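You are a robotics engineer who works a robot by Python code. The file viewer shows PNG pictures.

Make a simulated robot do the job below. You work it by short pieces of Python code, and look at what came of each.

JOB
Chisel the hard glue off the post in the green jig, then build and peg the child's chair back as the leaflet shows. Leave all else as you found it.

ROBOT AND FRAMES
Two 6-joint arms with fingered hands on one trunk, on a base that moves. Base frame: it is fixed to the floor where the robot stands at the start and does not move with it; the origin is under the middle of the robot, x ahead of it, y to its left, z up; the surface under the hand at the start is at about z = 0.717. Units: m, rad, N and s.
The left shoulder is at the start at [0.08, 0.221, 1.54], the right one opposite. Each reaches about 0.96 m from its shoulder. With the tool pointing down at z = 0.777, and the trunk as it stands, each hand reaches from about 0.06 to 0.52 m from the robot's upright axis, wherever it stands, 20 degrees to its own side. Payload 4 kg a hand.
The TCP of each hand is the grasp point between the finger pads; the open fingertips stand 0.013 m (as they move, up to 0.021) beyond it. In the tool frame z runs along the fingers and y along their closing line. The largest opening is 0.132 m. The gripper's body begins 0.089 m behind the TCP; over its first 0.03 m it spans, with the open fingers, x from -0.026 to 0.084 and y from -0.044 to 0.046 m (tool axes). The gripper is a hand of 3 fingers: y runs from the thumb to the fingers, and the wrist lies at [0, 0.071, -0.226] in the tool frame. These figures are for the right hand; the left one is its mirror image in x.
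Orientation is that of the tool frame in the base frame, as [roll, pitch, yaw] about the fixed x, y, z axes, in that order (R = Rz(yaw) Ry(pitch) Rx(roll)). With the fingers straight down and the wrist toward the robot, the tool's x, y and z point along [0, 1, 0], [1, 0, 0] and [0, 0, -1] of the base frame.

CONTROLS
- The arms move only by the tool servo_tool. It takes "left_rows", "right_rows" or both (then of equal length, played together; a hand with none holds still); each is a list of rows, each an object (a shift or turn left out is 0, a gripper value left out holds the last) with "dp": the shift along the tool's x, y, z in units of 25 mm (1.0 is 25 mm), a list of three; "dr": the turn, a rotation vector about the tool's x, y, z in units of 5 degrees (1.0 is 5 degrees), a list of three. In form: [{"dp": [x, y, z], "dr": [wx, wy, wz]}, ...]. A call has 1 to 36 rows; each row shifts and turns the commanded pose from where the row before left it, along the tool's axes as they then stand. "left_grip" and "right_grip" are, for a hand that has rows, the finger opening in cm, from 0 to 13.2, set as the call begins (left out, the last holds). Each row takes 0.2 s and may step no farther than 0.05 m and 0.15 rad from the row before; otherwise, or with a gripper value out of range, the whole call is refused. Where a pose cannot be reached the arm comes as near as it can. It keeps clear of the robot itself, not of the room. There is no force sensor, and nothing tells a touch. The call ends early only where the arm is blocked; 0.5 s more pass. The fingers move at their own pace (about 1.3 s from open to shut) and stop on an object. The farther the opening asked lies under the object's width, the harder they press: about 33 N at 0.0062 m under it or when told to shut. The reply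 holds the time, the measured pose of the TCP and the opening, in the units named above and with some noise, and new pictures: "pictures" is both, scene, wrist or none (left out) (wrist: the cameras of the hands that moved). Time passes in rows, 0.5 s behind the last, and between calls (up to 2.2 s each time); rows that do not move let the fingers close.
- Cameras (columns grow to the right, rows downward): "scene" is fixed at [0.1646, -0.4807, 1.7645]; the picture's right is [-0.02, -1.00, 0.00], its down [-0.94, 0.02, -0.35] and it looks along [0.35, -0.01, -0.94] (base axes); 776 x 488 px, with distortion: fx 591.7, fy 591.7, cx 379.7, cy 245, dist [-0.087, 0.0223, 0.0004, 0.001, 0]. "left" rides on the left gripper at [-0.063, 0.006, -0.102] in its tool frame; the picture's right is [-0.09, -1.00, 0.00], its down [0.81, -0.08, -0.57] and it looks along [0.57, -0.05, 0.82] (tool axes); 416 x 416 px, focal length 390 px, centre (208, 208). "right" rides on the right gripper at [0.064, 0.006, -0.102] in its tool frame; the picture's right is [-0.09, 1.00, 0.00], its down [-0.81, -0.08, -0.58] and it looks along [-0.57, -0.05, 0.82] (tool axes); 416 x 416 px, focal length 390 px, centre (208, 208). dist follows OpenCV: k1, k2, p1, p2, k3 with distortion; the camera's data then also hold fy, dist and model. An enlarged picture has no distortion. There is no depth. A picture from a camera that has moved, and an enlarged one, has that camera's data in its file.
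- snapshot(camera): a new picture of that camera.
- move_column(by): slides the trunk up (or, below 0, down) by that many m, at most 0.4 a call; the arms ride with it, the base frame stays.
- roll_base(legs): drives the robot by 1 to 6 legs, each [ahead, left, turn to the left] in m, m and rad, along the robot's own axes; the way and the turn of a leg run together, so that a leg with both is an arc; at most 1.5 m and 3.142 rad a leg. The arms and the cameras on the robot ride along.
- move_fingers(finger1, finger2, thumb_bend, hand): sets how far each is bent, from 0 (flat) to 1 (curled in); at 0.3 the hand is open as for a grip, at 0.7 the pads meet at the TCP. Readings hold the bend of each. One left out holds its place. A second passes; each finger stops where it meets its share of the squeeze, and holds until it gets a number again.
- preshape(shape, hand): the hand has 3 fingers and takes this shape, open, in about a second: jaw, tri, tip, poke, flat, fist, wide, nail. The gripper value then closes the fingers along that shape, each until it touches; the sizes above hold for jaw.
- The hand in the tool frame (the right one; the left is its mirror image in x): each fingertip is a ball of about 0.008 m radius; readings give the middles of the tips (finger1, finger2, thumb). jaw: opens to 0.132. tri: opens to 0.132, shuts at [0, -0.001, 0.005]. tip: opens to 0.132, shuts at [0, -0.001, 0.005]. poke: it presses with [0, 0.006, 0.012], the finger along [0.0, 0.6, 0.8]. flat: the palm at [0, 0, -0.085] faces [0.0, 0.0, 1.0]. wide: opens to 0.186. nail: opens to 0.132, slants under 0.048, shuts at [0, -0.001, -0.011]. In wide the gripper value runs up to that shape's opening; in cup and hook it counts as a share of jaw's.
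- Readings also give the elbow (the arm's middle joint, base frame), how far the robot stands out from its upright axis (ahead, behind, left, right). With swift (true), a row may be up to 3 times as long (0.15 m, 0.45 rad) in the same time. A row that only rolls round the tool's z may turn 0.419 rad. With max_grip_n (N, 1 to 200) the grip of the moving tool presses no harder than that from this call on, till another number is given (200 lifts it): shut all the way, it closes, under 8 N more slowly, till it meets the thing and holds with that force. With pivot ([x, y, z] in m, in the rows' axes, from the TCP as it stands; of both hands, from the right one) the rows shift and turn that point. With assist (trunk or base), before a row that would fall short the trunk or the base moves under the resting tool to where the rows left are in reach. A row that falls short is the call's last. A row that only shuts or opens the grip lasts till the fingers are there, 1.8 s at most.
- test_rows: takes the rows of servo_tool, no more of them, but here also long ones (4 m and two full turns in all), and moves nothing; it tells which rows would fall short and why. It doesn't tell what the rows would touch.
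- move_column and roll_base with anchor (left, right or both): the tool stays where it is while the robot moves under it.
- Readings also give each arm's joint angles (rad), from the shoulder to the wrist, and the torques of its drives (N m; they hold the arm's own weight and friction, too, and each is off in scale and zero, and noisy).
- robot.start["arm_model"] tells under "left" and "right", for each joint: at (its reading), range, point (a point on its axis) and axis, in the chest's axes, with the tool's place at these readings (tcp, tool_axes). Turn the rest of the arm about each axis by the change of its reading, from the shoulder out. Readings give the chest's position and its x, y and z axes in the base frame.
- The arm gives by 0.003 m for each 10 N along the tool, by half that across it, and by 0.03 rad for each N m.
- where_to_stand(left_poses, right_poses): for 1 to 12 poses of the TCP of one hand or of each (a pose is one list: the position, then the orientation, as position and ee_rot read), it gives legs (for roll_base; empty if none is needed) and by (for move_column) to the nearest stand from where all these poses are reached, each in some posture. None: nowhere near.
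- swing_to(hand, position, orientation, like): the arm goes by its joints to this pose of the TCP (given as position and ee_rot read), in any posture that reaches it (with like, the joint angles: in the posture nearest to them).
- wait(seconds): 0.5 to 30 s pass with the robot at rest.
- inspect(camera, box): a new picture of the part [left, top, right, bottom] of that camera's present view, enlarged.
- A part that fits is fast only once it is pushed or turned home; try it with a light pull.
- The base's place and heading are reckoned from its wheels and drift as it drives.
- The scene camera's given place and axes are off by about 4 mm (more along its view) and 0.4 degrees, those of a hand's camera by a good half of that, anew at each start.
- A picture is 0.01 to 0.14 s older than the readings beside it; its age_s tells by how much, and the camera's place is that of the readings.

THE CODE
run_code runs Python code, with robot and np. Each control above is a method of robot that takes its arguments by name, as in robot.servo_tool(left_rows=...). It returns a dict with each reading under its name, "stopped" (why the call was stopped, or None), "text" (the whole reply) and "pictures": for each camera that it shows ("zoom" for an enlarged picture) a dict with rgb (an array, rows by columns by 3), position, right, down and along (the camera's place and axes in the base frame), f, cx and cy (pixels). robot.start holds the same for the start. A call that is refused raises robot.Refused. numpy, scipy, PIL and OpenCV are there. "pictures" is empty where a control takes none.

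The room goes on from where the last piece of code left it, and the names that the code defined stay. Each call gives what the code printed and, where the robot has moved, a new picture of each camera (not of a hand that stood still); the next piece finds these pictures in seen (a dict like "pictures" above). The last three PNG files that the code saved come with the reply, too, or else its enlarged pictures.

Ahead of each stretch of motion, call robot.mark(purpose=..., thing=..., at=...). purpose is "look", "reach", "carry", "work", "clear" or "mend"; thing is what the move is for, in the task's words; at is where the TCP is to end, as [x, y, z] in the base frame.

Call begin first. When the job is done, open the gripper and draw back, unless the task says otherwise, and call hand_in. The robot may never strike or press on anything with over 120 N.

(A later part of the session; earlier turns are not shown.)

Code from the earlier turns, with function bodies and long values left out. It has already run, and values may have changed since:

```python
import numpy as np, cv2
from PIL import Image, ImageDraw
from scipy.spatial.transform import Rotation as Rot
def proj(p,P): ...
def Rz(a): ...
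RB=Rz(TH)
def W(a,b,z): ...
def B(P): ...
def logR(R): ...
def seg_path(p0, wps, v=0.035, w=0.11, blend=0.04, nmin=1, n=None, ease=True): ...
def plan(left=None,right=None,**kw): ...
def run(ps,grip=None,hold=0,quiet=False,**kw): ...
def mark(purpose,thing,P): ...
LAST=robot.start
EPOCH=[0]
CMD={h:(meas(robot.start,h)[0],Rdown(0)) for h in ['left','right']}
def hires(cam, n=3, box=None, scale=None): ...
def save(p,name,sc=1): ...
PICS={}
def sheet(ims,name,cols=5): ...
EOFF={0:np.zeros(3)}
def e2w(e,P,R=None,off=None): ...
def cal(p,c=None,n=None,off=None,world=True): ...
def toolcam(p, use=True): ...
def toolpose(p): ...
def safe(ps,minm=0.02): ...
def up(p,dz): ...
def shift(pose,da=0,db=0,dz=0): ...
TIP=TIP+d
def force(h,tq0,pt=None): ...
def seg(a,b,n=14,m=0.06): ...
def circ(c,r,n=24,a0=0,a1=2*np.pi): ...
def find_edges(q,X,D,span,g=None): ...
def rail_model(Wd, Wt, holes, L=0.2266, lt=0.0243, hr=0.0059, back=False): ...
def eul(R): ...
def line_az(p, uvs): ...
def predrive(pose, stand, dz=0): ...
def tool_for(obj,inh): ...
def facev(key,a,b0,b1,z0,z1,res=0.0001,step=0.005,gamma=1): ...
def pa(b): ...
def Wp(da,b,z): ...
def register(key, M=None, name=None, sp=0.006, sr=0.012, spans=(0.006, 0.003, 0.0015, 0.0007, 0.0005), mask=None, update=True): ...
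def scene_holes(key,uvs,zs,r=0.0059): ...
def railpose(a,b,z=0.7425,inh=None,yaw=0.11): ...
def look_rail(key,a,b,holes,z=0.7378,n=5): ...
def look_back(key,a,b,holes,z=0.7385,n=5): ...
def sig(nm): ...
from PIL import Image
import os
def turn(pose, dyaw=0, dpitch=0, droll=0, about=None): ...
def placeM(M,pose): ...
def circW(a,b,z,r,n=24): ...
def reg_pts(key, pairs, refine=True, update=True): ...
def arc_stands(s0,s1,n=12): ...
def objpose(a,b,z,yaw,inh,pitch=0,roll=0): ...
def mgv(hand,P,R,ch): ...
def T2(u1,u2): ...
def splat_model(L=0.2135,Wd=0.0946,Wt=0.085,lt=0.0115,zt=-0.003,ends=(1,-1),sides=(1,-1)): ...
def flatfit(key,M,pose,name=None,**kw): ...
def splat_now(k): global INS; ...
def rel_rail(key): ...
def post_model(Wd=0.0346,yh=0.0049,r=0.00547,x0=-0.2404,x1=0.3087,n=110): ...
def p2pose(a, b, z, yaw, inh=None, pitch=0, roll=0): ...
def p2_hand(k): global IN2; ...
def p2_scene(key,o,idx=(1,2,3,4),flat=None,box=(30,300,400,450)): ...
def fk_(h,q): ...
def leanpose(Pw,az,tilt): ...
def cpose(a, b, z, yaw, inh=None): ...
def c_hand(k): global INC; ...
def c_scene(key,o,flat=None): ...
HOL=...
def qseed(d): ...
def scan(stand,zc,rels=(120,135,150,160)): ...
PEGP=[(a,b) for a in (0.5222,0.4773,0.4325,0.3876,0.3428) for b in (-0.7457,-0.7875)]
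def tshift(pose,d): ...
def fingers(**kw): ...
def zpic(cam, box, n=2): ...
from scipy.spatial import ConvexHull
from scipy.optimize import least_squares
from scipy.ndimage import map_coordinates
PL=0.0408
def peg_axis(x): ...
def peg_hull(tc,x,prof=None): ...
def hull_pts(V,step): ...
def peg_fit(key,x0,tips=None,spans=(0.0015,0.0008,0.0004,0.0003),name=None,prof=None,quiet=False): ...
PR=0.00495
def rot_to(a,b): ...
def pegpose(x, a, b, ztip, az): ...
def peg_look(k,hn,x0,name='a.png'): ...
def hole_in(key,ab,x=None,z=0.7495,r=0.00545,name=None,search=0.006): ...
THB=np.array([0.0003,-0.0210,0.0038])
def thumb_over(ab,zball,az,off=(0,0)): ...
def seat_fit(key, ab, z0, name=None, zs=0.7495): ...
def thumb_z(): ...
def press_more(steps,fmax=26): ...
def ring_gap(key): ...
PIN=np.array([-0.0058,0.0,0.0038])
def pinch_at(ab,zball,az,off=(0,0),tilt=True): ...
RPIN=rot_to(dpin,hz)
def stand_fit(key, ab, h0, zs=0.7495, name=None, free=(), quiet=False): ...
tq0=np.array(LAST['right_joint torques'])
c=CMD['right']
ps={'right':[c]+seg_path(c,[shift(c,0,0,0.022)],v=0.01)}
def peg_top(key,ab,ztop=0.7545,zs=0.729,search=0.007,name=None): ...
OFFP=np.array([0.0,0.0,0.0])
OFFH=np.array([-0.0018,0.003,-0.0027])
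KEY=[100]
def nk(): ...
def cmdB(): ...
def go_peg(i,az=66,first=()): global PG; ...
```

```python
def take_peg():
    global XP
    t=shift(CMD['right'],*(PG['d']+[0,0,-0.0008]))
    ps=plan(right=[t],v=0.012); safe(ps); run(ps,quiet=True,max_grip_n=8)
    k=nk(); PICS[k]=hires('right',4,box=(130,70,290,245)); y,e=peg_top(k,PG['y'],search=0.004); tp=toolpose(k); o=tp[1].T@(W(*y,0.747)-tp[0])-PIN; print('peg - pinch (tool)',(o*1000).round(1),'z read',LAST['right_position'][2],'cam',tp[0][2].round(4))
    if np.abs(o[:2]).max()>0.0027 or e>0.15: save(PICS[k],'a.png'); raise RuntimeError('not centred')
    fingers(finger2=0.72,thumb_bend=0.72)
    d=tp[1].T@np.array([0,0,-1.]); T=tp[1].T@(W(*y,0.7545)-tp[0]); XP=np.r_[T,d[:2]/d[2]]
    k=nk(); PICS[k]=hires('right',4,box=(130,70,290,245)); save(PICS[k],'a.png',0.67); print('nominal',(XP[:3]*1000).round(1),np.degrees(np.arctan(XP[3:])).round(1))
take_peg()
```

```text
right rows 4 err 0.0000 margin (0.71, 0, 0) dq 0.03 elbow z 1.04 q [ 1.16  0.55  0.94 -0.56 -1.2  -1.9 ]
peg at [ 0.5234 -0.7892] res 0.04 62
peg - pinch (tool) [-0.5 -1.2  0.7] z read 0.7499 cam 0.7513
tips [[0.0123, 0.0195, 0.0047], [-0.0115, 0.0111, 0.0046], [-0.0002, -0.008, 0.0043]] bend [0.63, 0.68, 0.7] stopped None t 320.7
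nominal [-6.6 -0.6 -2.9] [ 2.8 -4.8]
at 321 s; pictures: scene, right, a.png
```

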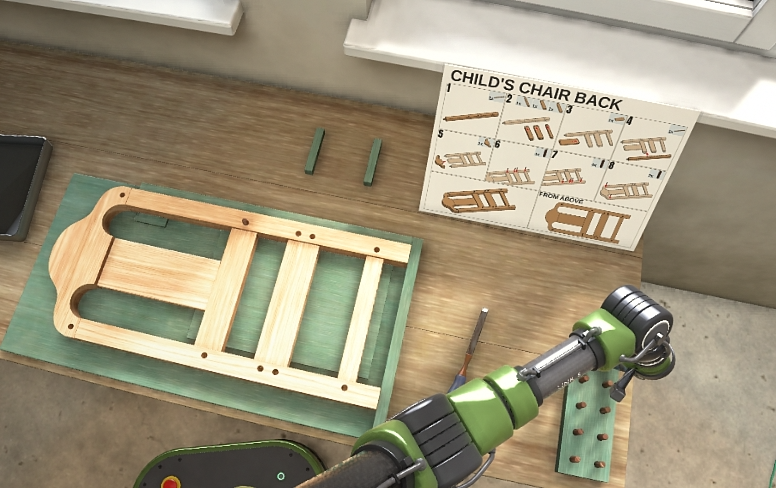

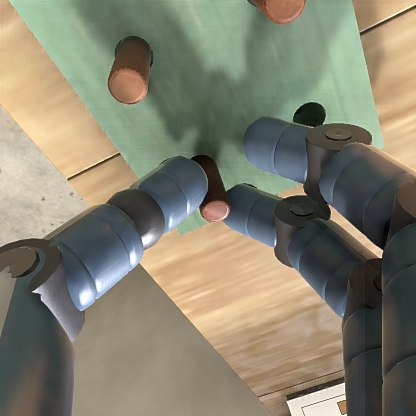

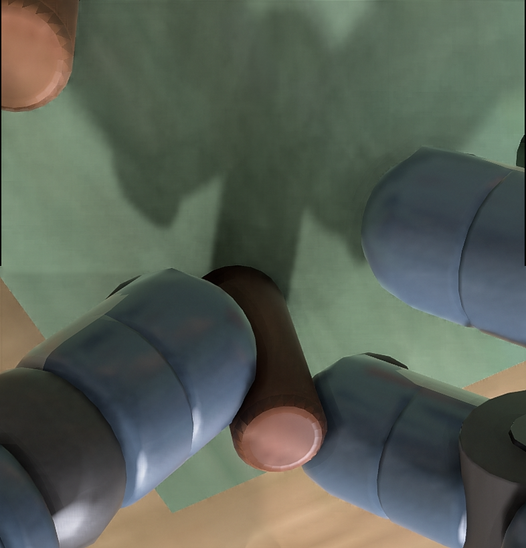

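```python
PIN=np.array([-0.0058,0.0022,0.0038])
def carry_peg(hn,az,x0):
    global XP,HC,TIP,DW
    c=CMD['right']; ab=np.array(HOL[hn])+OFFH[:2]; hov=pegpose(x0,*ab,0.7595+OFFH[2],az); n=np.linalg.norm((hov[0]-c[0])[:2])
    def lerp(s,z):
        P=c[0]+(hov[0]-c[0])*s; P=np.r_[P[:2],z]; return P,Rot.from_rotvec(logR(hov[1]@c[1].T)*s).as_matrix()@c[1]
    l1=up(c,0.032)
    path=seg_path(c,[l1],n=4,ease=False); path=[up(c,0.003),up(c,0.011),up(c,0.021),l1]+seg_path(l1,[lerp(0.03/n,0.812),lerp(1-0.04/n,0.816),hov],v=0.045,w=0.13,blend=0.035)
    mark('carry','peg',up(hov,-0.03)[0])
    ps={'right':path}; safe(ps); run(ps,quiet=True)
    XP=np.array(x0); look_peg(hn,wide=True)
def look_peg(hn,wide=False):
    global XP,HC,TIP,DW
    k=nk(); PICS[k]=hires('right',4,box=(130,70,290,245))
    XP=peg_fit(k,XP,spans=(0.003,0.002,0.001,0.0005,0.0003) if wide else (0.001,0.0005,0.0003),name='a.png'); tp=toolpose(k); T,d=peg_axis(XP); TIP=B(tp[0]+tp[1]@(T+PL*d)); DW=B(tp[1]@d)
    HC=hole_in(k,np.array(HOL[hn])+HOFF if wide else HC[:2],XP,name='a.png',search=0.005 if wide else 0.003)
    I=Image.open('a.png'); I.crop((100,150,700,750)).save('a.png')
    print('lean',np.degrees(np.arctan(DW[:2]/-DW[2])).round(1),'offset mm',((HC-TIP)*1000).round(1),'z read',LAST['right_position'][2],'cam',tp[0][2].round(4),LAST['right_fingertips'][1:])
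HOFF=np.array([-0.0003,0.0022])
carry_peg('1b',148,np.array([-0.0055,0.003,-0.0033,np.tan(np.radians(0.5)),np.tan(np.radians(-7.5))]))
```

```text
right rows 20 err 0.0000 margin (0.52, 4, 15) dq 0.13 elbow z 0.98 q [ 0.04  0.24  1.55 -0.41 -1.4  -2.31]
peg top [-7.8  5.9 -3.4] tip [-3.6 -3.9 36. ] tilt [  6.1 -14. ] med 0.03 p90 0.15 mm 129
hole [ 0.6275 -0.1956  0.7495] n 46 res 0.04
lean [ 2.2 -7.8] offset mm [ -2.3   2.9 -11.1] z read 0.7969 cam 0.7968 [[-0.0119, 0.0141, 0.0065], [0.0006, -0.0048, 0.002]]
at 325 s; pictures: scene, right, a.png
```

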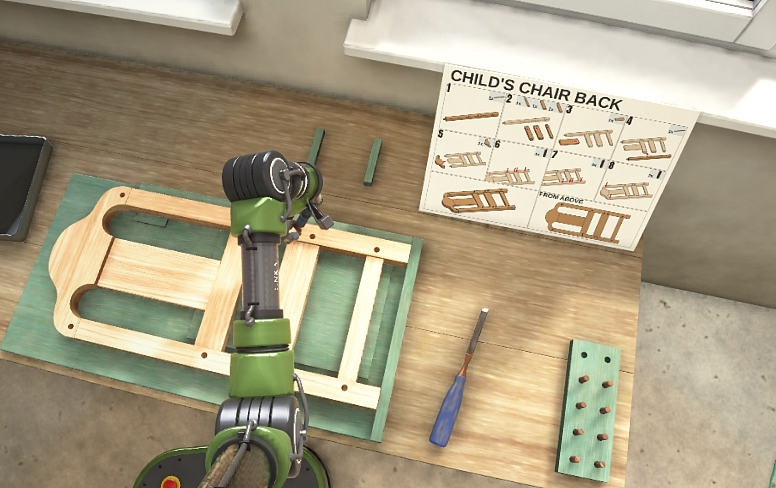

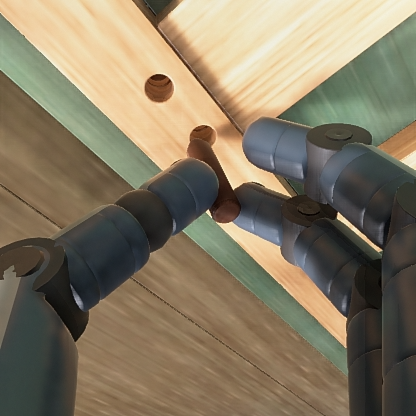

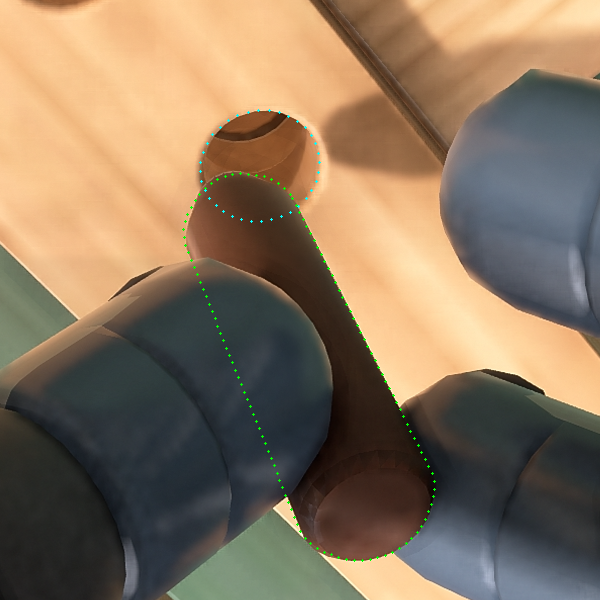

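```python
def aim(ztip=None,dz=None,gain=1.0):
    # the command that stands the peg upright over the hole
    c=CMD['right']; T,d=peg_axis(XP); tipc=c[0]+c[1]@(T+PL*d); Q0=Rz(-EOFF[EPOCH[0]][2])@RB
    Q=Q0@rot_to(DW,np.array([0,0,-1.]))@Q0.T; t=(tipc+Q@(c[0]-tipc),Q@c[1]); o=(HC-TIP)*gain
    return shift(t,o[0],o[1],ztip-TIP[2] if ztip else dz)
def refine(hn):
    t=aim(ztip=0.754,gain=0.9); ps=plan(right=[t],v=0.004,w=0.05); safe(ps); run(ps,quiet=True); look_peg(hn)
refine('1b')
```

```text
right rows 5 err 0.0000 margin (0.61, 4, 0) dq 0.05 elbow z 0.99 q [ 0.12  0.23  1.55 -0.25 -1.38 -2.35]
peg top [-7.8  5.9 -3.4] tip [-3.5 -3.8 36. ] tilt [  6.3 -13.9] med 0.03 p90 0.14 mm 129
hole [ 0.6282 -0.1967  0.7495] n 41 res 0.16
lean [ 0.5 -0.1] offset mm [ 0.1  0.8 -4.7] z read 0.7883 cam 0.7895 [[-0.0119, 0.0141, 0.0065], [0.0006, -0.0048, 0.002]]
at 327 s; pictures: scene, right, a.png
```

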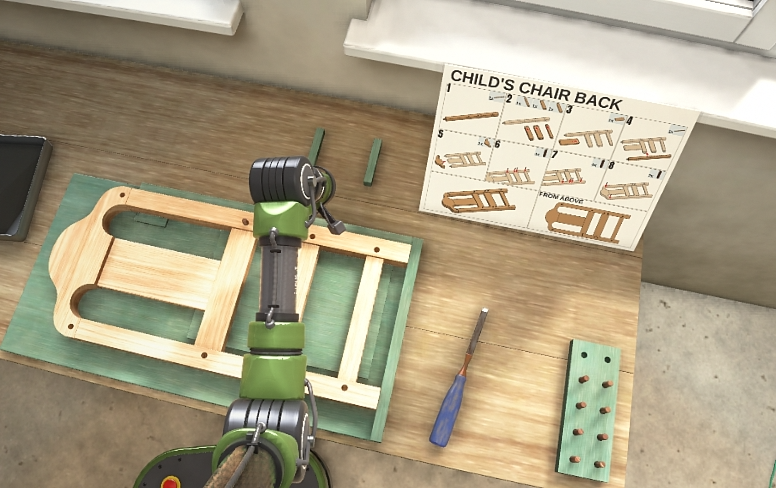

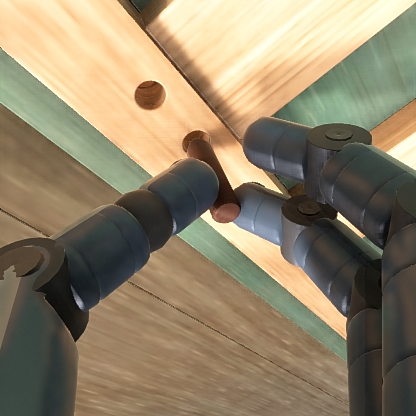

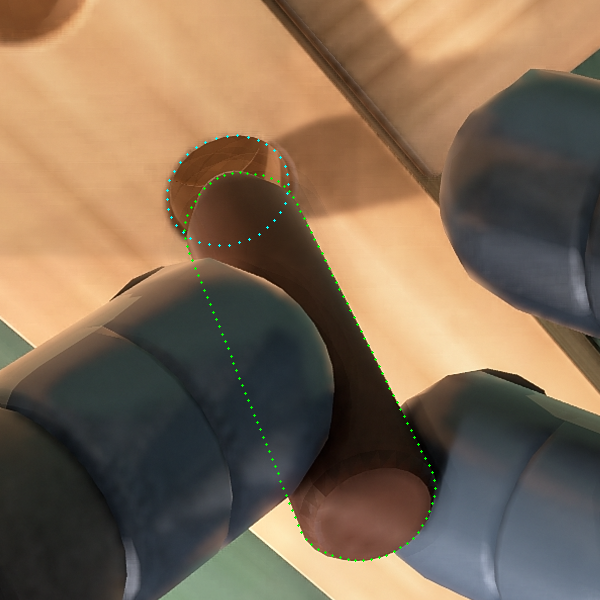

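```python
def top_shift(k0,k1,x):
    q=cal(k0); tc=toolcam(q); u=proj(tc,x[None,:3])[0].astype(int); f=lambda k: cv2.GaussianBlur(np.linalg.norm(np.stack(np.gradient(cv2.GaussianBlur(np.log(PICS[k]['rgb'].astype(np.float32)+12),(0,0),1.5),axis=(0,1))),axis=(0,3)).astype(np.float32),(0,0),1.5)
    a,b=f(k0),f(k1); t=a[u[1]-30:u[1]+75,u[0]-50:u[0]+70]; s=b[u[1]-30-45:u[1]+75+45,u[0]-50-45:u[0]+70+45]; m=cv2.matchTemplate(s,t,cv2.TM_CCOEFF_NORMED); _,mx,_,l=cv2.minMaxLoc(m)
    return np.hypot(l[0]-45,l[1]-45)/(q['f']/0.122),mx
def insert_peg(hn):
    global tq0,HCMD
    k0='P%d'%KEY[0]; c=CMD['right']; tq0=np.array(LAST['right_joint torques']); t1=aim(dz=-0.0015); t2=shift(t1,0,0,0.7495-0.007-TIP[2]+0.0015)
    T,d=peg_axis(XP); HCMD=B(e2w(EPOCH[0],t1[0]+t1[1]@(T+PL*d),t1[1])[0]); zoff=HCMD[2]+0.0015-TIP[2]
    mark('work','peg',shift(t2,0,0,-0.012)[0])
    ps={'right':[t1]+seg_path(t1,[t2],n=4)}; safe(ps); run(ps,quiet=True); F=force('right',tq0)[0]
    k=nk(); PICS[k]=hires('right',4,box=(130,70,290,245)); mv,sc=top_shift(k0,k,XP); print('stage 1: F',F,'peg moved in hand %.1f mm (match %.2f)'%(mv*1000,sc))
    if F[2]>4.5 or mv>0.0016 or sc<0.4: save(PICS[k],'a.png'); raise RuntimeError('peg may not have entered')
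    ps=plan(right=[shift(t2,0,0,-0.0125)],v=0.006); run(ps,quiet=True); F=force('right',tq0)[0]
    k=nk(); PICS[k]=hires('right',4,box=(130,70,290,245)); mv,sc=top_shift(k0,k,XP); print('stage 2: F',F,'peg moved in hand %.1f mm (match %.2f)'%(mv*1000,sc))
    if F[2]>9 or mv>0.003: save(PICS[k],'a.png'); raise RuntimeError('peg stuck')
    HCMD[2]=zoff; print('cmd - nominal',((HCMD-np.r_[HOL[hn],0])*1000).round(1))
SH=np.array([0.146,-0.314])
def thumb_on(hn,az,back=0.001):
    global tq0
    u=np.array(HOL[hn])-SH; u/=np.linalg.norm(u); y=np.array([np.cos(np.radians(az)),np.sin(np.radians(az))])
    ov=thumb_over(HCMD[:2]-back*u+0.0008*y,0.7495+0.0215+0.009+0.004+HCMD[2],az); c=CMD['right']
    ps={'right':[c,c]+seg_path(c,[up(c,0.019),up(ov,0.002),ov],v=0.012,w=0.08,blend=0.008)}; safe(ps)
    mark('work','peg',up(ov,-0.012)[0]); run(ps,grip={'right':2.4},quiet=True); tq0=np.array(LAST['right_joint torques'])
    k=nk(); PICS[k]=hires('right',4,box=(100,90,290,245)); tp=toolpose(k); save(PICS[k],'a.png'); h=hole_in(k,HC[:2],None,name='a.png',search=0.003); o=B(tp[0]+tp[1]@THB)-h
    print('thumb - hole',(o*1000).round(1)); I=Image.open('a.png'); I.crop((0,100,500,600)).save('a.png'); return o
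insert_peg('1b'); o=thumb_on('1b',148)
```

```text
right rows 5 err 0.0000 margin (0.63, 4, 0) dq 0.03 elbow z 0.99 q [ 0.12  0.23  1.51 -0.25 -1.35 -2.34]
stage 1: F [ 0.  -0.7  0.6] peg moved in hand 0.1 mm (match 0.98)
stage 2: F [-0.  -0.5  0.2] peg moved in hand 0.1 mm (match 0.98)
cmd - nominal [-3.2  4.1 -3.1]
right rows 9 err 0.0000 margin (0.64, 4, 4) dq 0.09 elbow z 0.98 q [-0.07  0.15  1.62 -0.56 -1.36 -2.19]
hole [ 0.6284 -0.1956  0.7495] n 72 res 0.11
thumb - hole [-3.1  0.9 35.6]
at 332 s; pictures: scene, right, a.png
```

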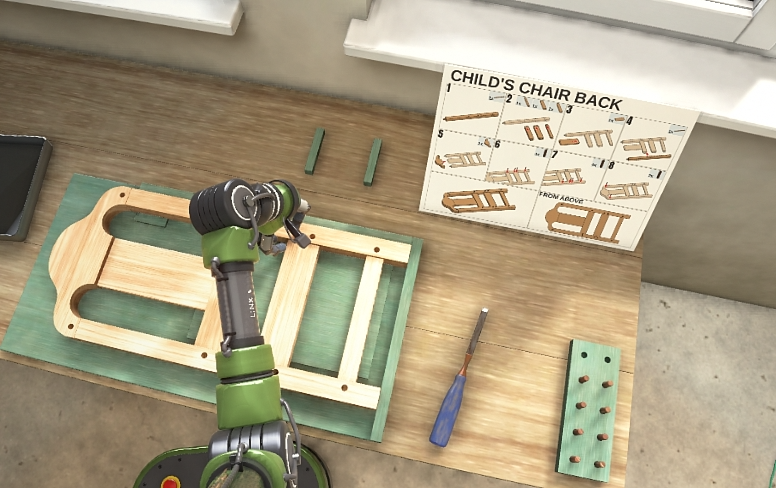

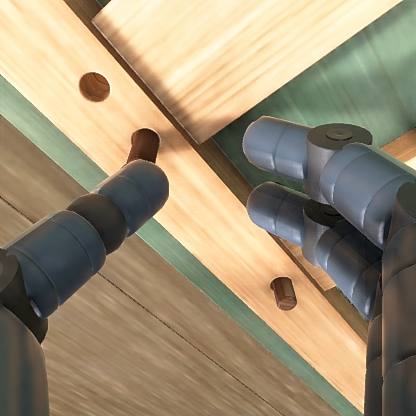

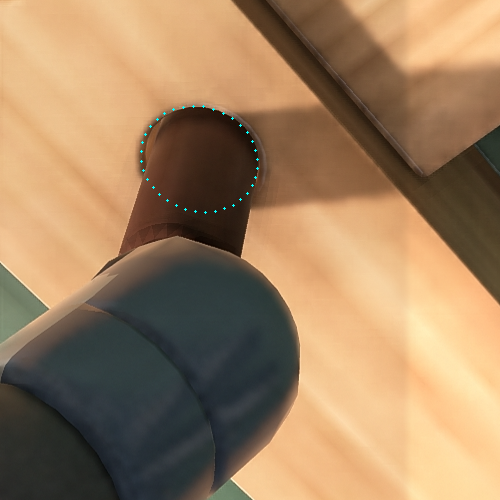

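```python
def press_home(hn,o,over=0.011):
    u=np.array(HOL[hn])-SH; u/=np.linalg.norm(u); cor=-o[:2]-0.001*u; c=CMD['right']
    t1=shift(c,cor[0],cor[1],-0.002); t2=shift(c,cor[0],cor[1],-(o[2]-0.0228+over))
    ps={'right':[t1]+seg_path(t1,[t2],v=0.005)}; safe(ps); run(ps,quiet=True)
    F=force('right',tq0)[0]; X=np.mean([thumb_z() for _ in range(2)],0); print('F',F,'thumb',X.round(4),'z read',LAST['right_position'][2])
    k=nk(); PICS[k]=hires('right',4,box=(100,90,290,245)); Image.fromarray(PICS[k]['rgb']).crop((0,100,500,600)).save('a.png'); return F,X
F,X=press_home('1b',o)
```

```text
right rows 7 err 0.0000 margin (0.66, 4, 0) dq 0.03 elbow z 0.98 q [-0.06  0.15  1.55 -0.57 -1.29 -2.15]
F [-1.8 -2.2 23.4] thumb [ 0.6269 -0.1948  0.7737] z read 0.7758
at 334 s; pictures: scene, right, a.png
```

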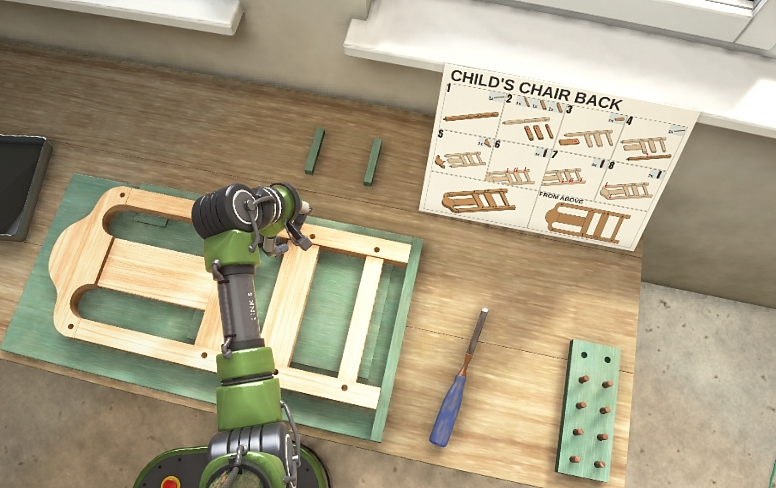

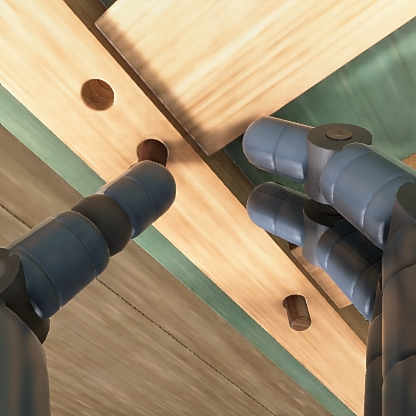

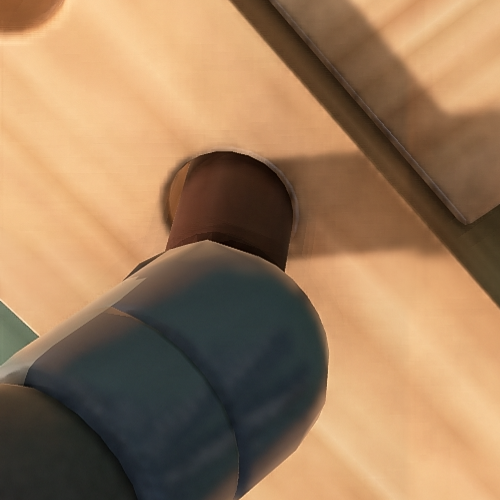

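```python
def seated(names):
    X=np.array([W(*HOL[n],0.755) for n in names]); uv=proj(cal(dict(robot.start['pictures']['scene'],cam='scene')),X); k='S%d'%KEY[0]; ims=[]
    PICS[k]=hires('scene',6,box=(uv[:,0].min()-14,uv[:,1].min()-14,uv[:,0].max()+14,uv[:,1].max()+14))
    for n in names:
        print(n,end=' '); stand_fit(k,HOL[n],0.015,name='t.png'); ims.append(Image.open('t.png').resize((240,240)))
    os.remove('t.png'); sheet(ims,'b.png',5)
def leave(): return [up(CMD['right'],0.028)]
OFFP=np.array([0.0003,0.0005,-0.0005])
go_peg(2,az=66,first=leave()); seated(['1a','1b'])
```

```text
right rows 16 err 0.0000 margin (0.55, 4, 12) dq 0.12 elbow z 0.97 q [ 1.16  0.37  1.3  -0.55 -1.38 -1.95]
peg at [ 0.4768 -0.7464] res 0.02 51
to go [ -0.8  -1.7 -25.6] z read 0.7761 cam 0.776
1a proud 12.6 mm, side 0.5, res 0.00
1b proud 14.2 mm, side -0.6, res 0.01
at 339 s; pictures: scene, right, a.png, b.png
```

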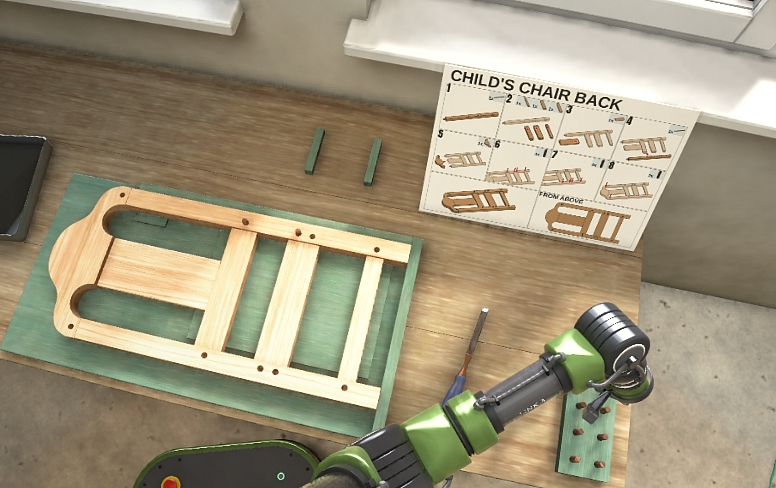

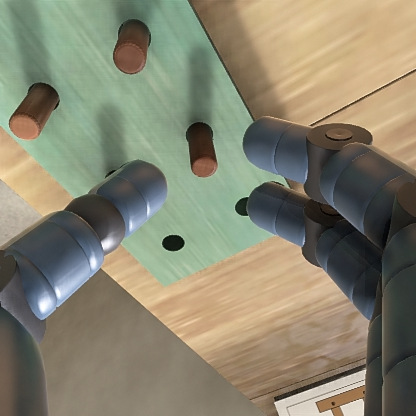

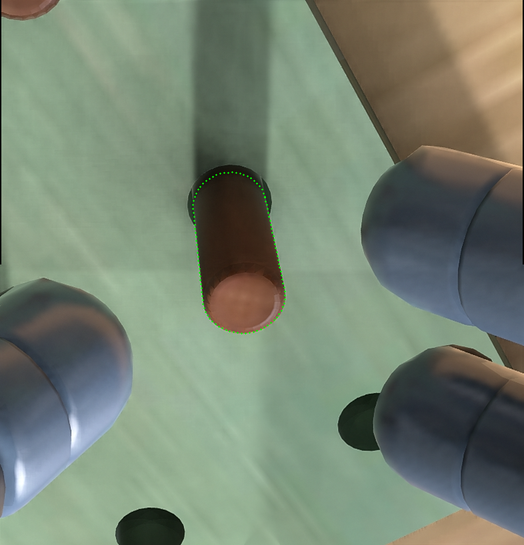

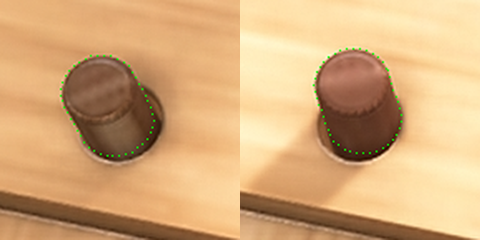

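```python
import inspect
def take_peg(f2=0.72,th=0.70):
    global XP
    t=shift(CMD['right'],*(PG['d']+[0,0,-0.0008]))
    ps=plan(right=[t],v=0.012); safe(ps); run(ps,quiet=True,max_grip_n=8)
    k=nk(); PICS[k]=hires('right',4,box=(130,70,290,245)); y,e=peg_top(k,PG['y'],search=0.004); tp=toolpose(k); o=tp[1].T@(W(*y,0.747)-tp[0])-PIN; print('peg - pinch (tool)',(o*1000).round(1),'z read',LAST['right_position'][2],'cam',tp[0][2].round(4))
    if np.abs(o[:2]).max()>0.0027 or e>0.15: save(PICS[k],'a.png'); raise RuntimeError('not centred')
    fingers(finger2=f2,thumb_bend=th)
    d=tp[1].T@np.array([0,0,-1.]); T=tp[1].T@(W(*y,0.7545)-tp[0]); XP=np.r_[T,d[:2]/d[2]]
    k=nk(); PICS[k]=hires('right',4,box=(130,70,290,245)); save(PICS[k],'a.png',0.67); print('nominal',(XP[:3]*1000).round(1),np.degrees(np.arctan(XP[3:])).round(1))
take_peg()
```

```text
right rows 4 err 0.0000 margin (0.64, 4, 0) dq 0.04 elbow z 1.01 q [ 1.17  0.36  1.23 -0.56 -1.31 -1.91]
peg at [ 0.4771 -0.7449] res 0.05 55
peg - pinch (tool) [ 0.7  1.6 -0.6] z read 0.7493 cam 0.7496
tips [[0.0123, 0.0195, 0.0047], [-0.0122, 0.0096, 0.0047], [-0.0002, -0.0094, 0.0055]] bend [0.63, 0.69, 0.7] stopped None t 341.6
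nominal [-5.4  4.5 -4.2] [ 2.9 -4.9]
at 342 s; pictures: scene, right, a.png
```

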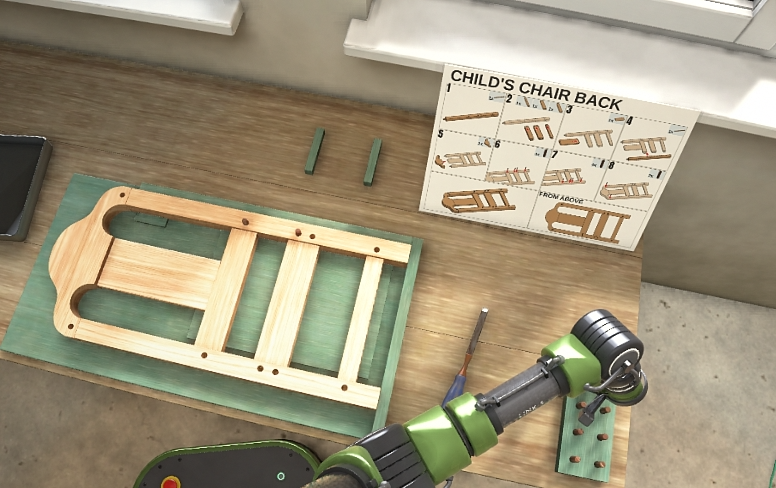

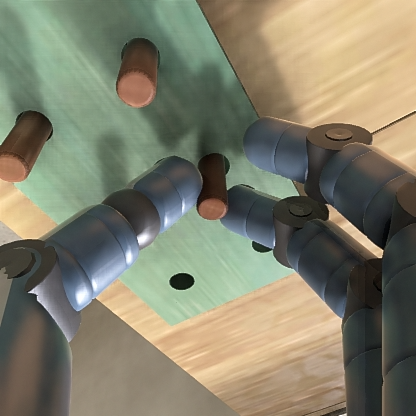

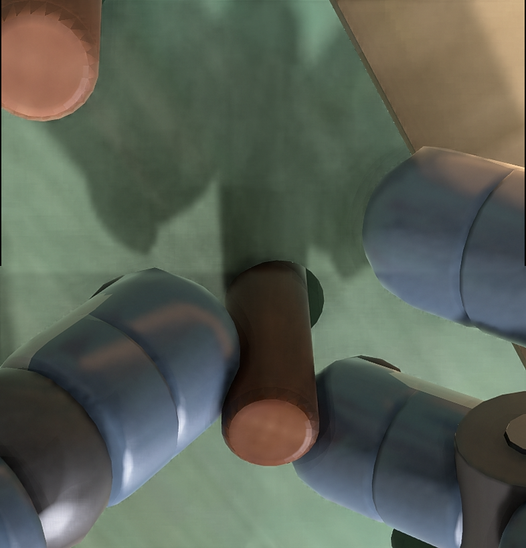

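```python
k='P%d'%KEY[0]
x=peg_fit(k,XP,spans=(0.003,0.002,0.001,0.0005,0.0003),name='a.png',prof=None)
print(PIN,RPIN)
T,d=peg_axis(x)
for t in LAST['right_fingertips'][1:]:
    v=np.array(t)-T; print(v@d, np.linalg.norm(v-(v@d)*d), v-(v@d)*d)
```

```text
peg top [-5.4  1.4 -4.9] tip [ 2.   1.1 35.2] tilt [10.5 -0.4] med 0.03 p90 0.08 mm 148
[-0.0058  0.0022  0.0038] [[ 0.9987  0.002  -0.0501]
 [ 0.002   0.9967  0.0815]
 [ 0.0501 -0.0815  0.9954]]
0.008159217399226391 0.011811073779086911 [-0.0083  0.0083  0.0016]
0.011252765258364132 0.011190602762708812 [ 0.0031 -0.0107 -0.0007]
at 342 s; pictures: a.png
```

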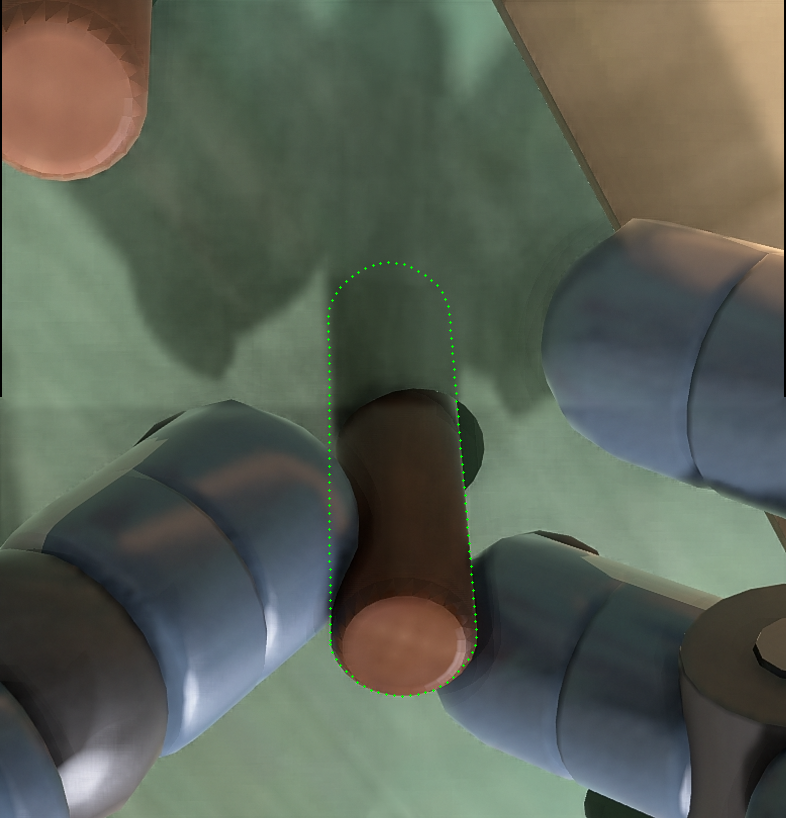

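```python
x0=np.array([-0.0055,0.002,-0.004,np.tan(np.radians(4)),np.tan(np.radians(-3))])
carry_peg('1c',165,x0)
```

```text
right rows 20 err 0.0000 margin (0.36, 5, 19) dq 0.11 elbow z 0.97 q [ 0.13  0.14  1.66 -0.23 -1.2  -2.64]
peg top [-4.6  3.1 -5.3] tip [-3.6  0.8 35.4] tilt [ 1.4 -3.2] med 0.04 p90 0.11 mm 125
hole [ 0.629  -0.2235  0.7495] n 60 res 0.11
lean [1.  2.8] offset mm [  1.2  -1.9 -12.6] z read 0.7958 cam 0.7971 [[-0.0124, 0.0114, 0.0055], [-0.0009, -0.008, 0.004]]
at 347 s; pictures: scene, right, a.png
```

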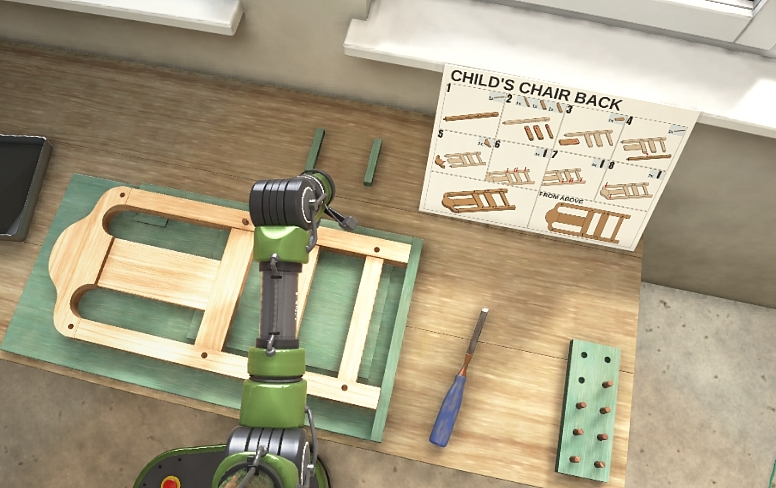

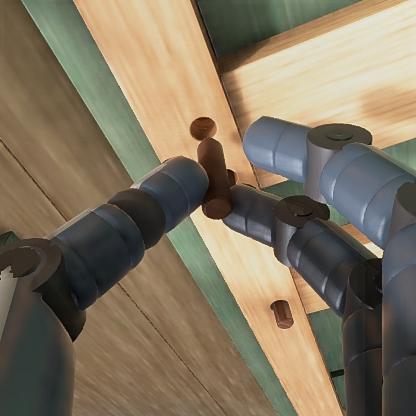

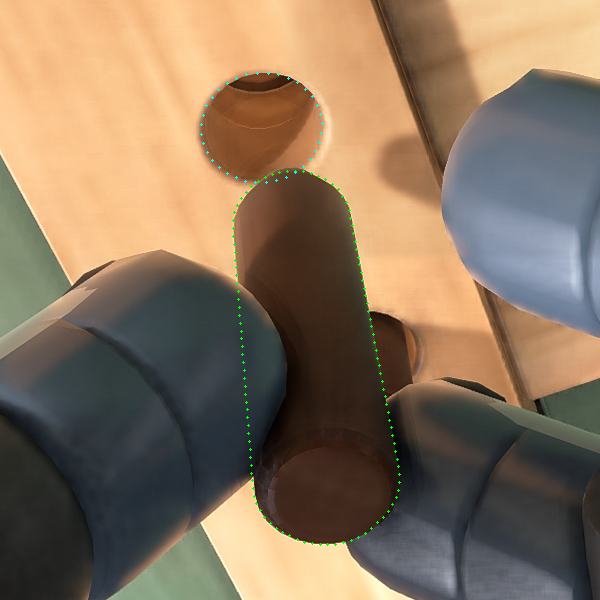

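```python
refine('1c')
```

```text
right rows 4 err 0.0000 margin (0.36, 5, 0) dq 0.03 elbow z 0.98 q [ 0.11  0.16  1.62 -0.28 -1.2  -2.63]
peg top [-4.5  3.1 -5.3] tip [-3.6  0.8 35.4] tilt [ 1.3 -3.2] med 0.03 p90 0.11 mm 125
hole [ 0.628  -0.2245  0.7495] n 41 res 0.13
lean [ 0. -0.] offset mm [-1.5  0.5 -4.8] z read 0.7877 cam 0.7895 [[-0.0124, 0.0114, 0.0055], [-0.0009, -0.008, 0.004]]
at 348 s; pictures: scene, right, a.png
```

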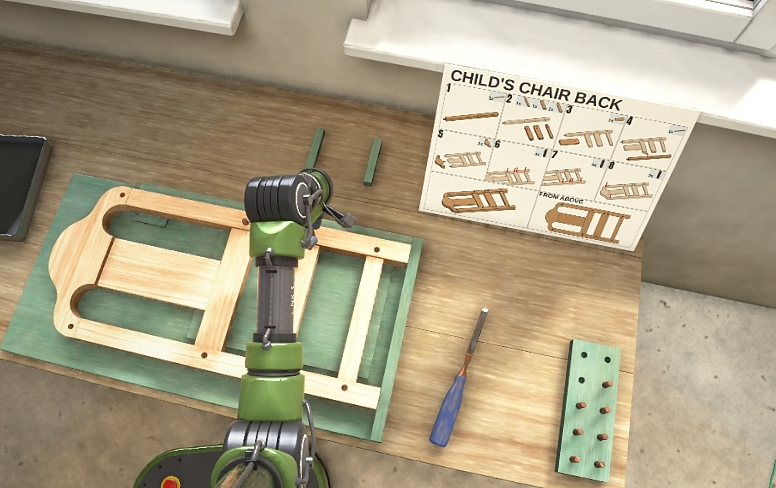

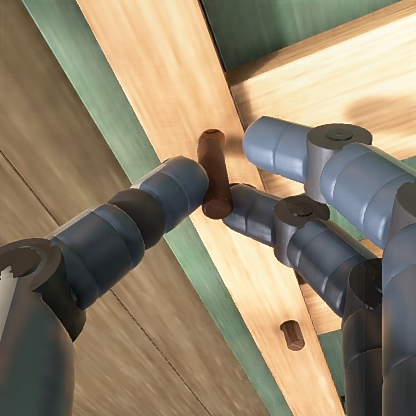

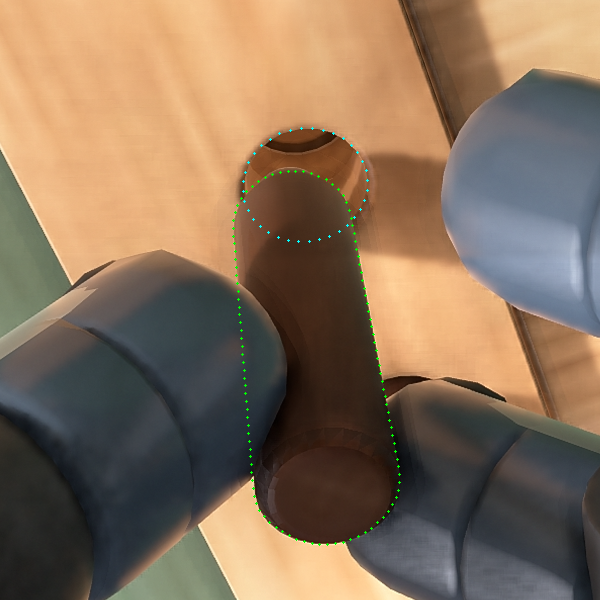

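```python
insert_peg('1c')
o=thumb_on('1c',165,back=0.0)
```

```text
right rows 5 err 0.0000 margin (0.37, 5, 0) dq 0.02 elbow z 0.98 q [ 0.11  0.15  1.6  -0.29 -1.17 -2.62]
stage 1: F [-0.9  0.   0.5] peg moved in hand 0.1 mm (match 0.96)
stage 2: F [-0.8  0.1  3.8] peg moved in hand 0.3 mm (match 0.94)
cmd - nominal [-2.8  2.8 -4.2]
right rows 8 err 0.0000 margin (0.38, 5, 3) dq 0.04 elbow z 0.97 q [ 0.05  0.08  1.71 -0.36 -1.19 -2.57]
hole [ 0.6277 -0.2236  0.7495] n 72 res 0.16
thumb - hole [-1.6 -0.4 33. ]
at 353 s; pictures: scene, right, a.png
```

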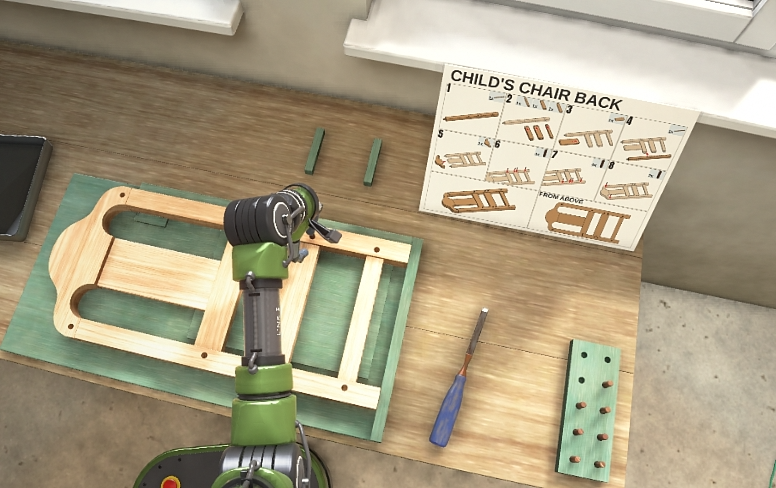

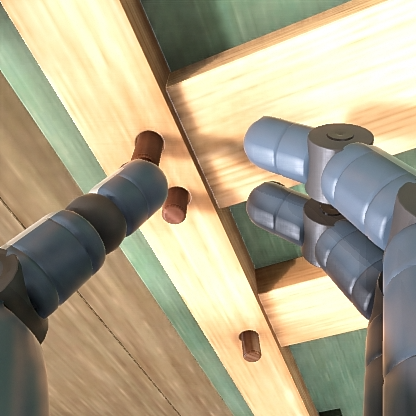

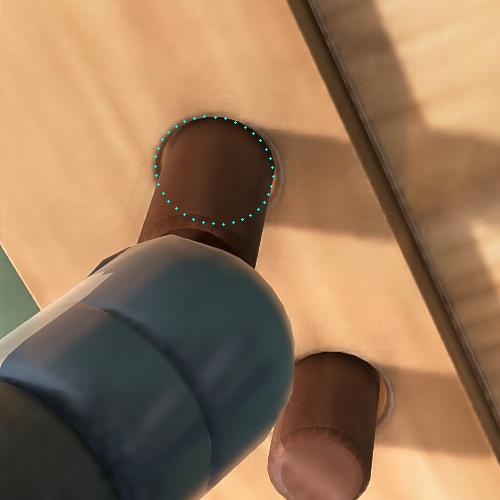

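```python
F,X=press_home('1c',o,over=0.011)
```

```text
right rows 7 err 0.0000 margin (0.44, 5, 1) dq 0.03 elbow z 0.97 q [ 0.05  0.08  1.65 -0.37 -1.13 -2.54]
F [ 0.8 -1.8 20.2] thumb [ 0.6271 -0.2212  0.7726] z read 0.7747
at 355 s; pictures: scene, right, a.png
```

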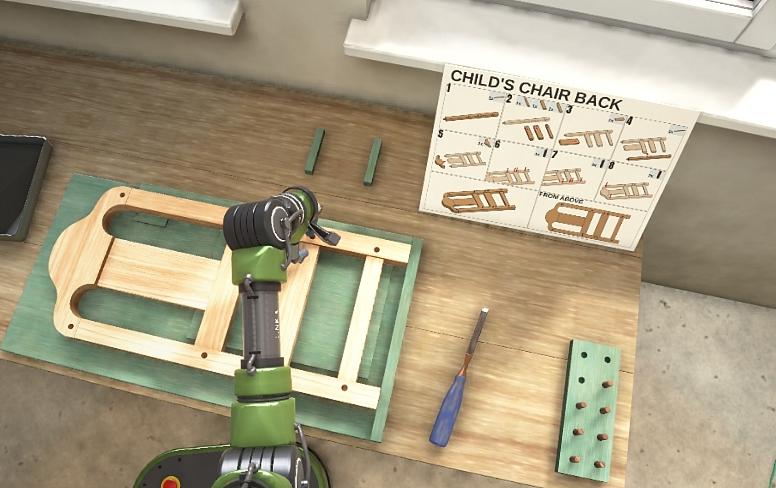

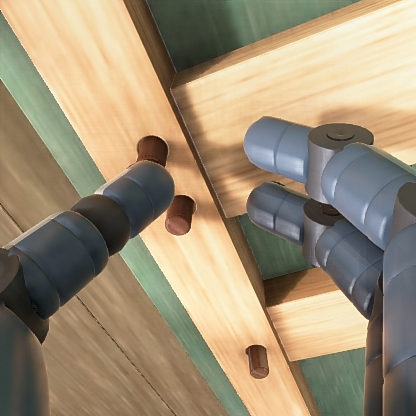

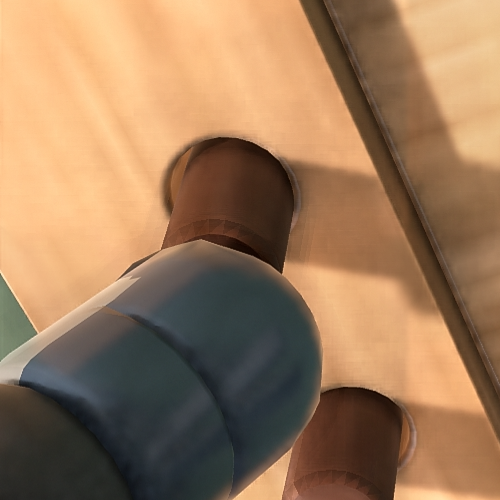

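```python
go_peg(3,70,first=leave())
seated(['1a','1b','1c'])
```

```text
right rows 16 err 0.0000 margin (0.43, 5, 0) dq 0.14 elbow z 0.97 q [ 1.22  0.45  1.17 -0.52 -1.28 -2.04]
peg at [ 0.4787 -0.7893] res 0.04 52
to go [ -1.6   0.6 -25.6] z read 0.7751 cam 0.7759
1a proud 12.8 mm, side 0.4, res 0.04
1b proud 14.3 mm, side -0.4, res 0.01
1c proud 14.7 mm, side -0.6, res 0.01
at 359 s; pictures: scene, right, a.png, b.png
```

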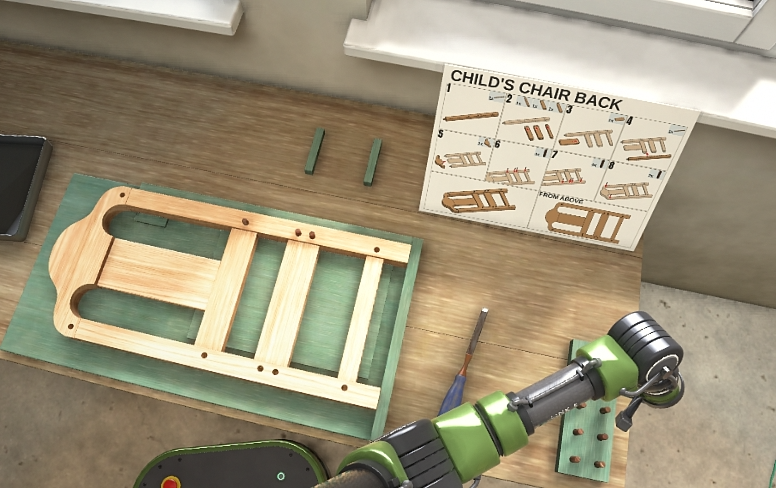

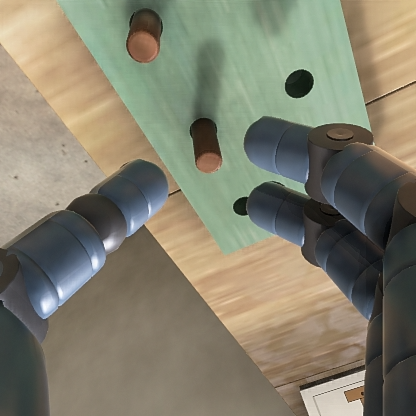

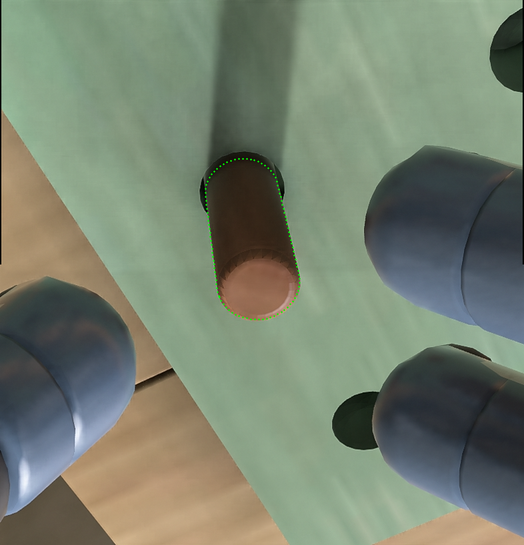

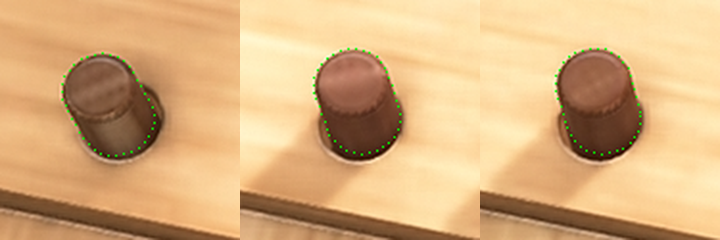

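```python
take_peg()
k='P%d'%KEY[0]
x=peg_fit(k,XP,spans=(0.003,0.002,0.001,0.0005,0.0003),name='a.png')
T,d=peg_axis(x)
for t in LAST['right_fingertips'][1:]:
    v=np.array(t)-T; print(v@d, np.linalg.norm(v-(v@d)*d), v-(v@d)*d)
```

```text
right rows 4 err 0.0000 margin (0.64, 0, 0) dq 0.03 elbow z 1.02 q [ 1.23  0.45  1.1  -0.53 -1.21 -2.  ]
peg at [ 0.477  -0.7887] res 0.12 63
peg - pinch (tool) [-1.3  0.4  0.4] z read 0.7519 cam 0.7507
tips [[0.0123, 0.0195, 0.0047], [-0.0115, 0.0105, 0.0049], [-0.0002, -0.0103, 0.0046]] bend [0.62, 0.69, 0.7] stopped None t 361.8
nominal [-7.4  3.2 -3.2] [ 2.9 -4.9]
peg top [-9.5  0.1 -0.9] tip [-0.2  0.8 38.8] tilt [13.2  1. ] med 0.04 p90 0.16 mm 149
0.005339795557153977 0.010801306670070834 [-0.0032  0.0103  0.0006]
0.007294447512370958 0.013128404510220707 [ 0.0077 -0.0105 -0.0016]
at 362 s; pictures: scene, right, a.png
```

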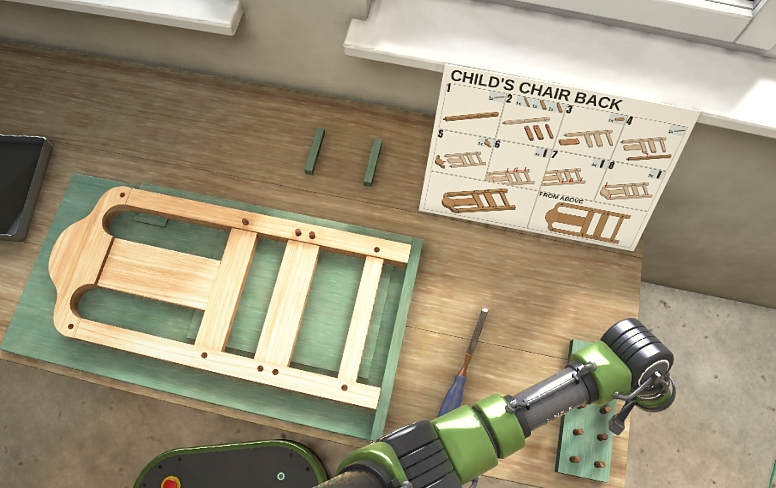

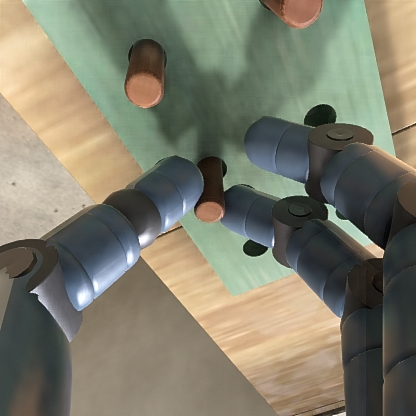

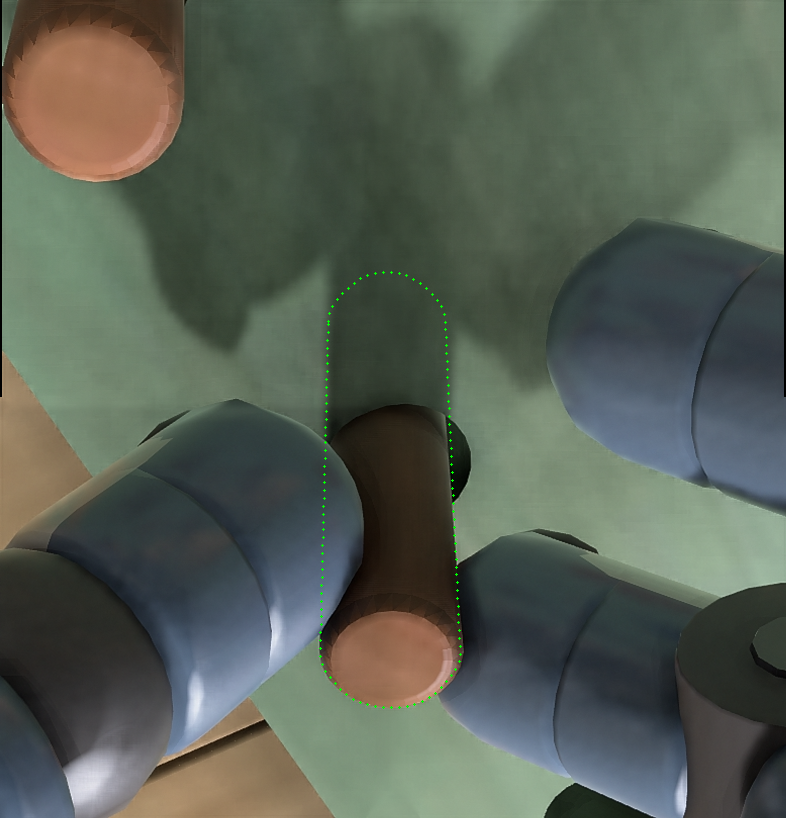

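```python
OFFH=np.array([-0.0026,0.0031,-0.004])
x0=np.array([-0.0068,0.002,-0.0038,np.tan(np.radians(2)),np.tan(np.radians(-2))])
carry_peg('1d',130,x0)
```

```text
right rows 17 err 0.0000 margin (0.58, 4, 9) dq 0.12 elbow z 0.98 q [ 0.31  0.14  1.66 -0.49 -1.35 -2.25]
peg top [-8.   1.8 -2.8] tip [-5.3 -0.4 37.8] tilt [ 3.7 -3. ] med 0.05 p90 0.15 mm 122
hole [ 0.6282 -0.3457  0.7495] n 45 res 0.07
lean [-0.7 -1.7] offset mm [ 0.4  0.6 -8.9] z read 0.7957 cam 0.796 [[-0.0121, 0.0113, 0.0057], [0.0001, -0.0077, 0.004]]
at 366 s; pictures: scene, right, a.png
```

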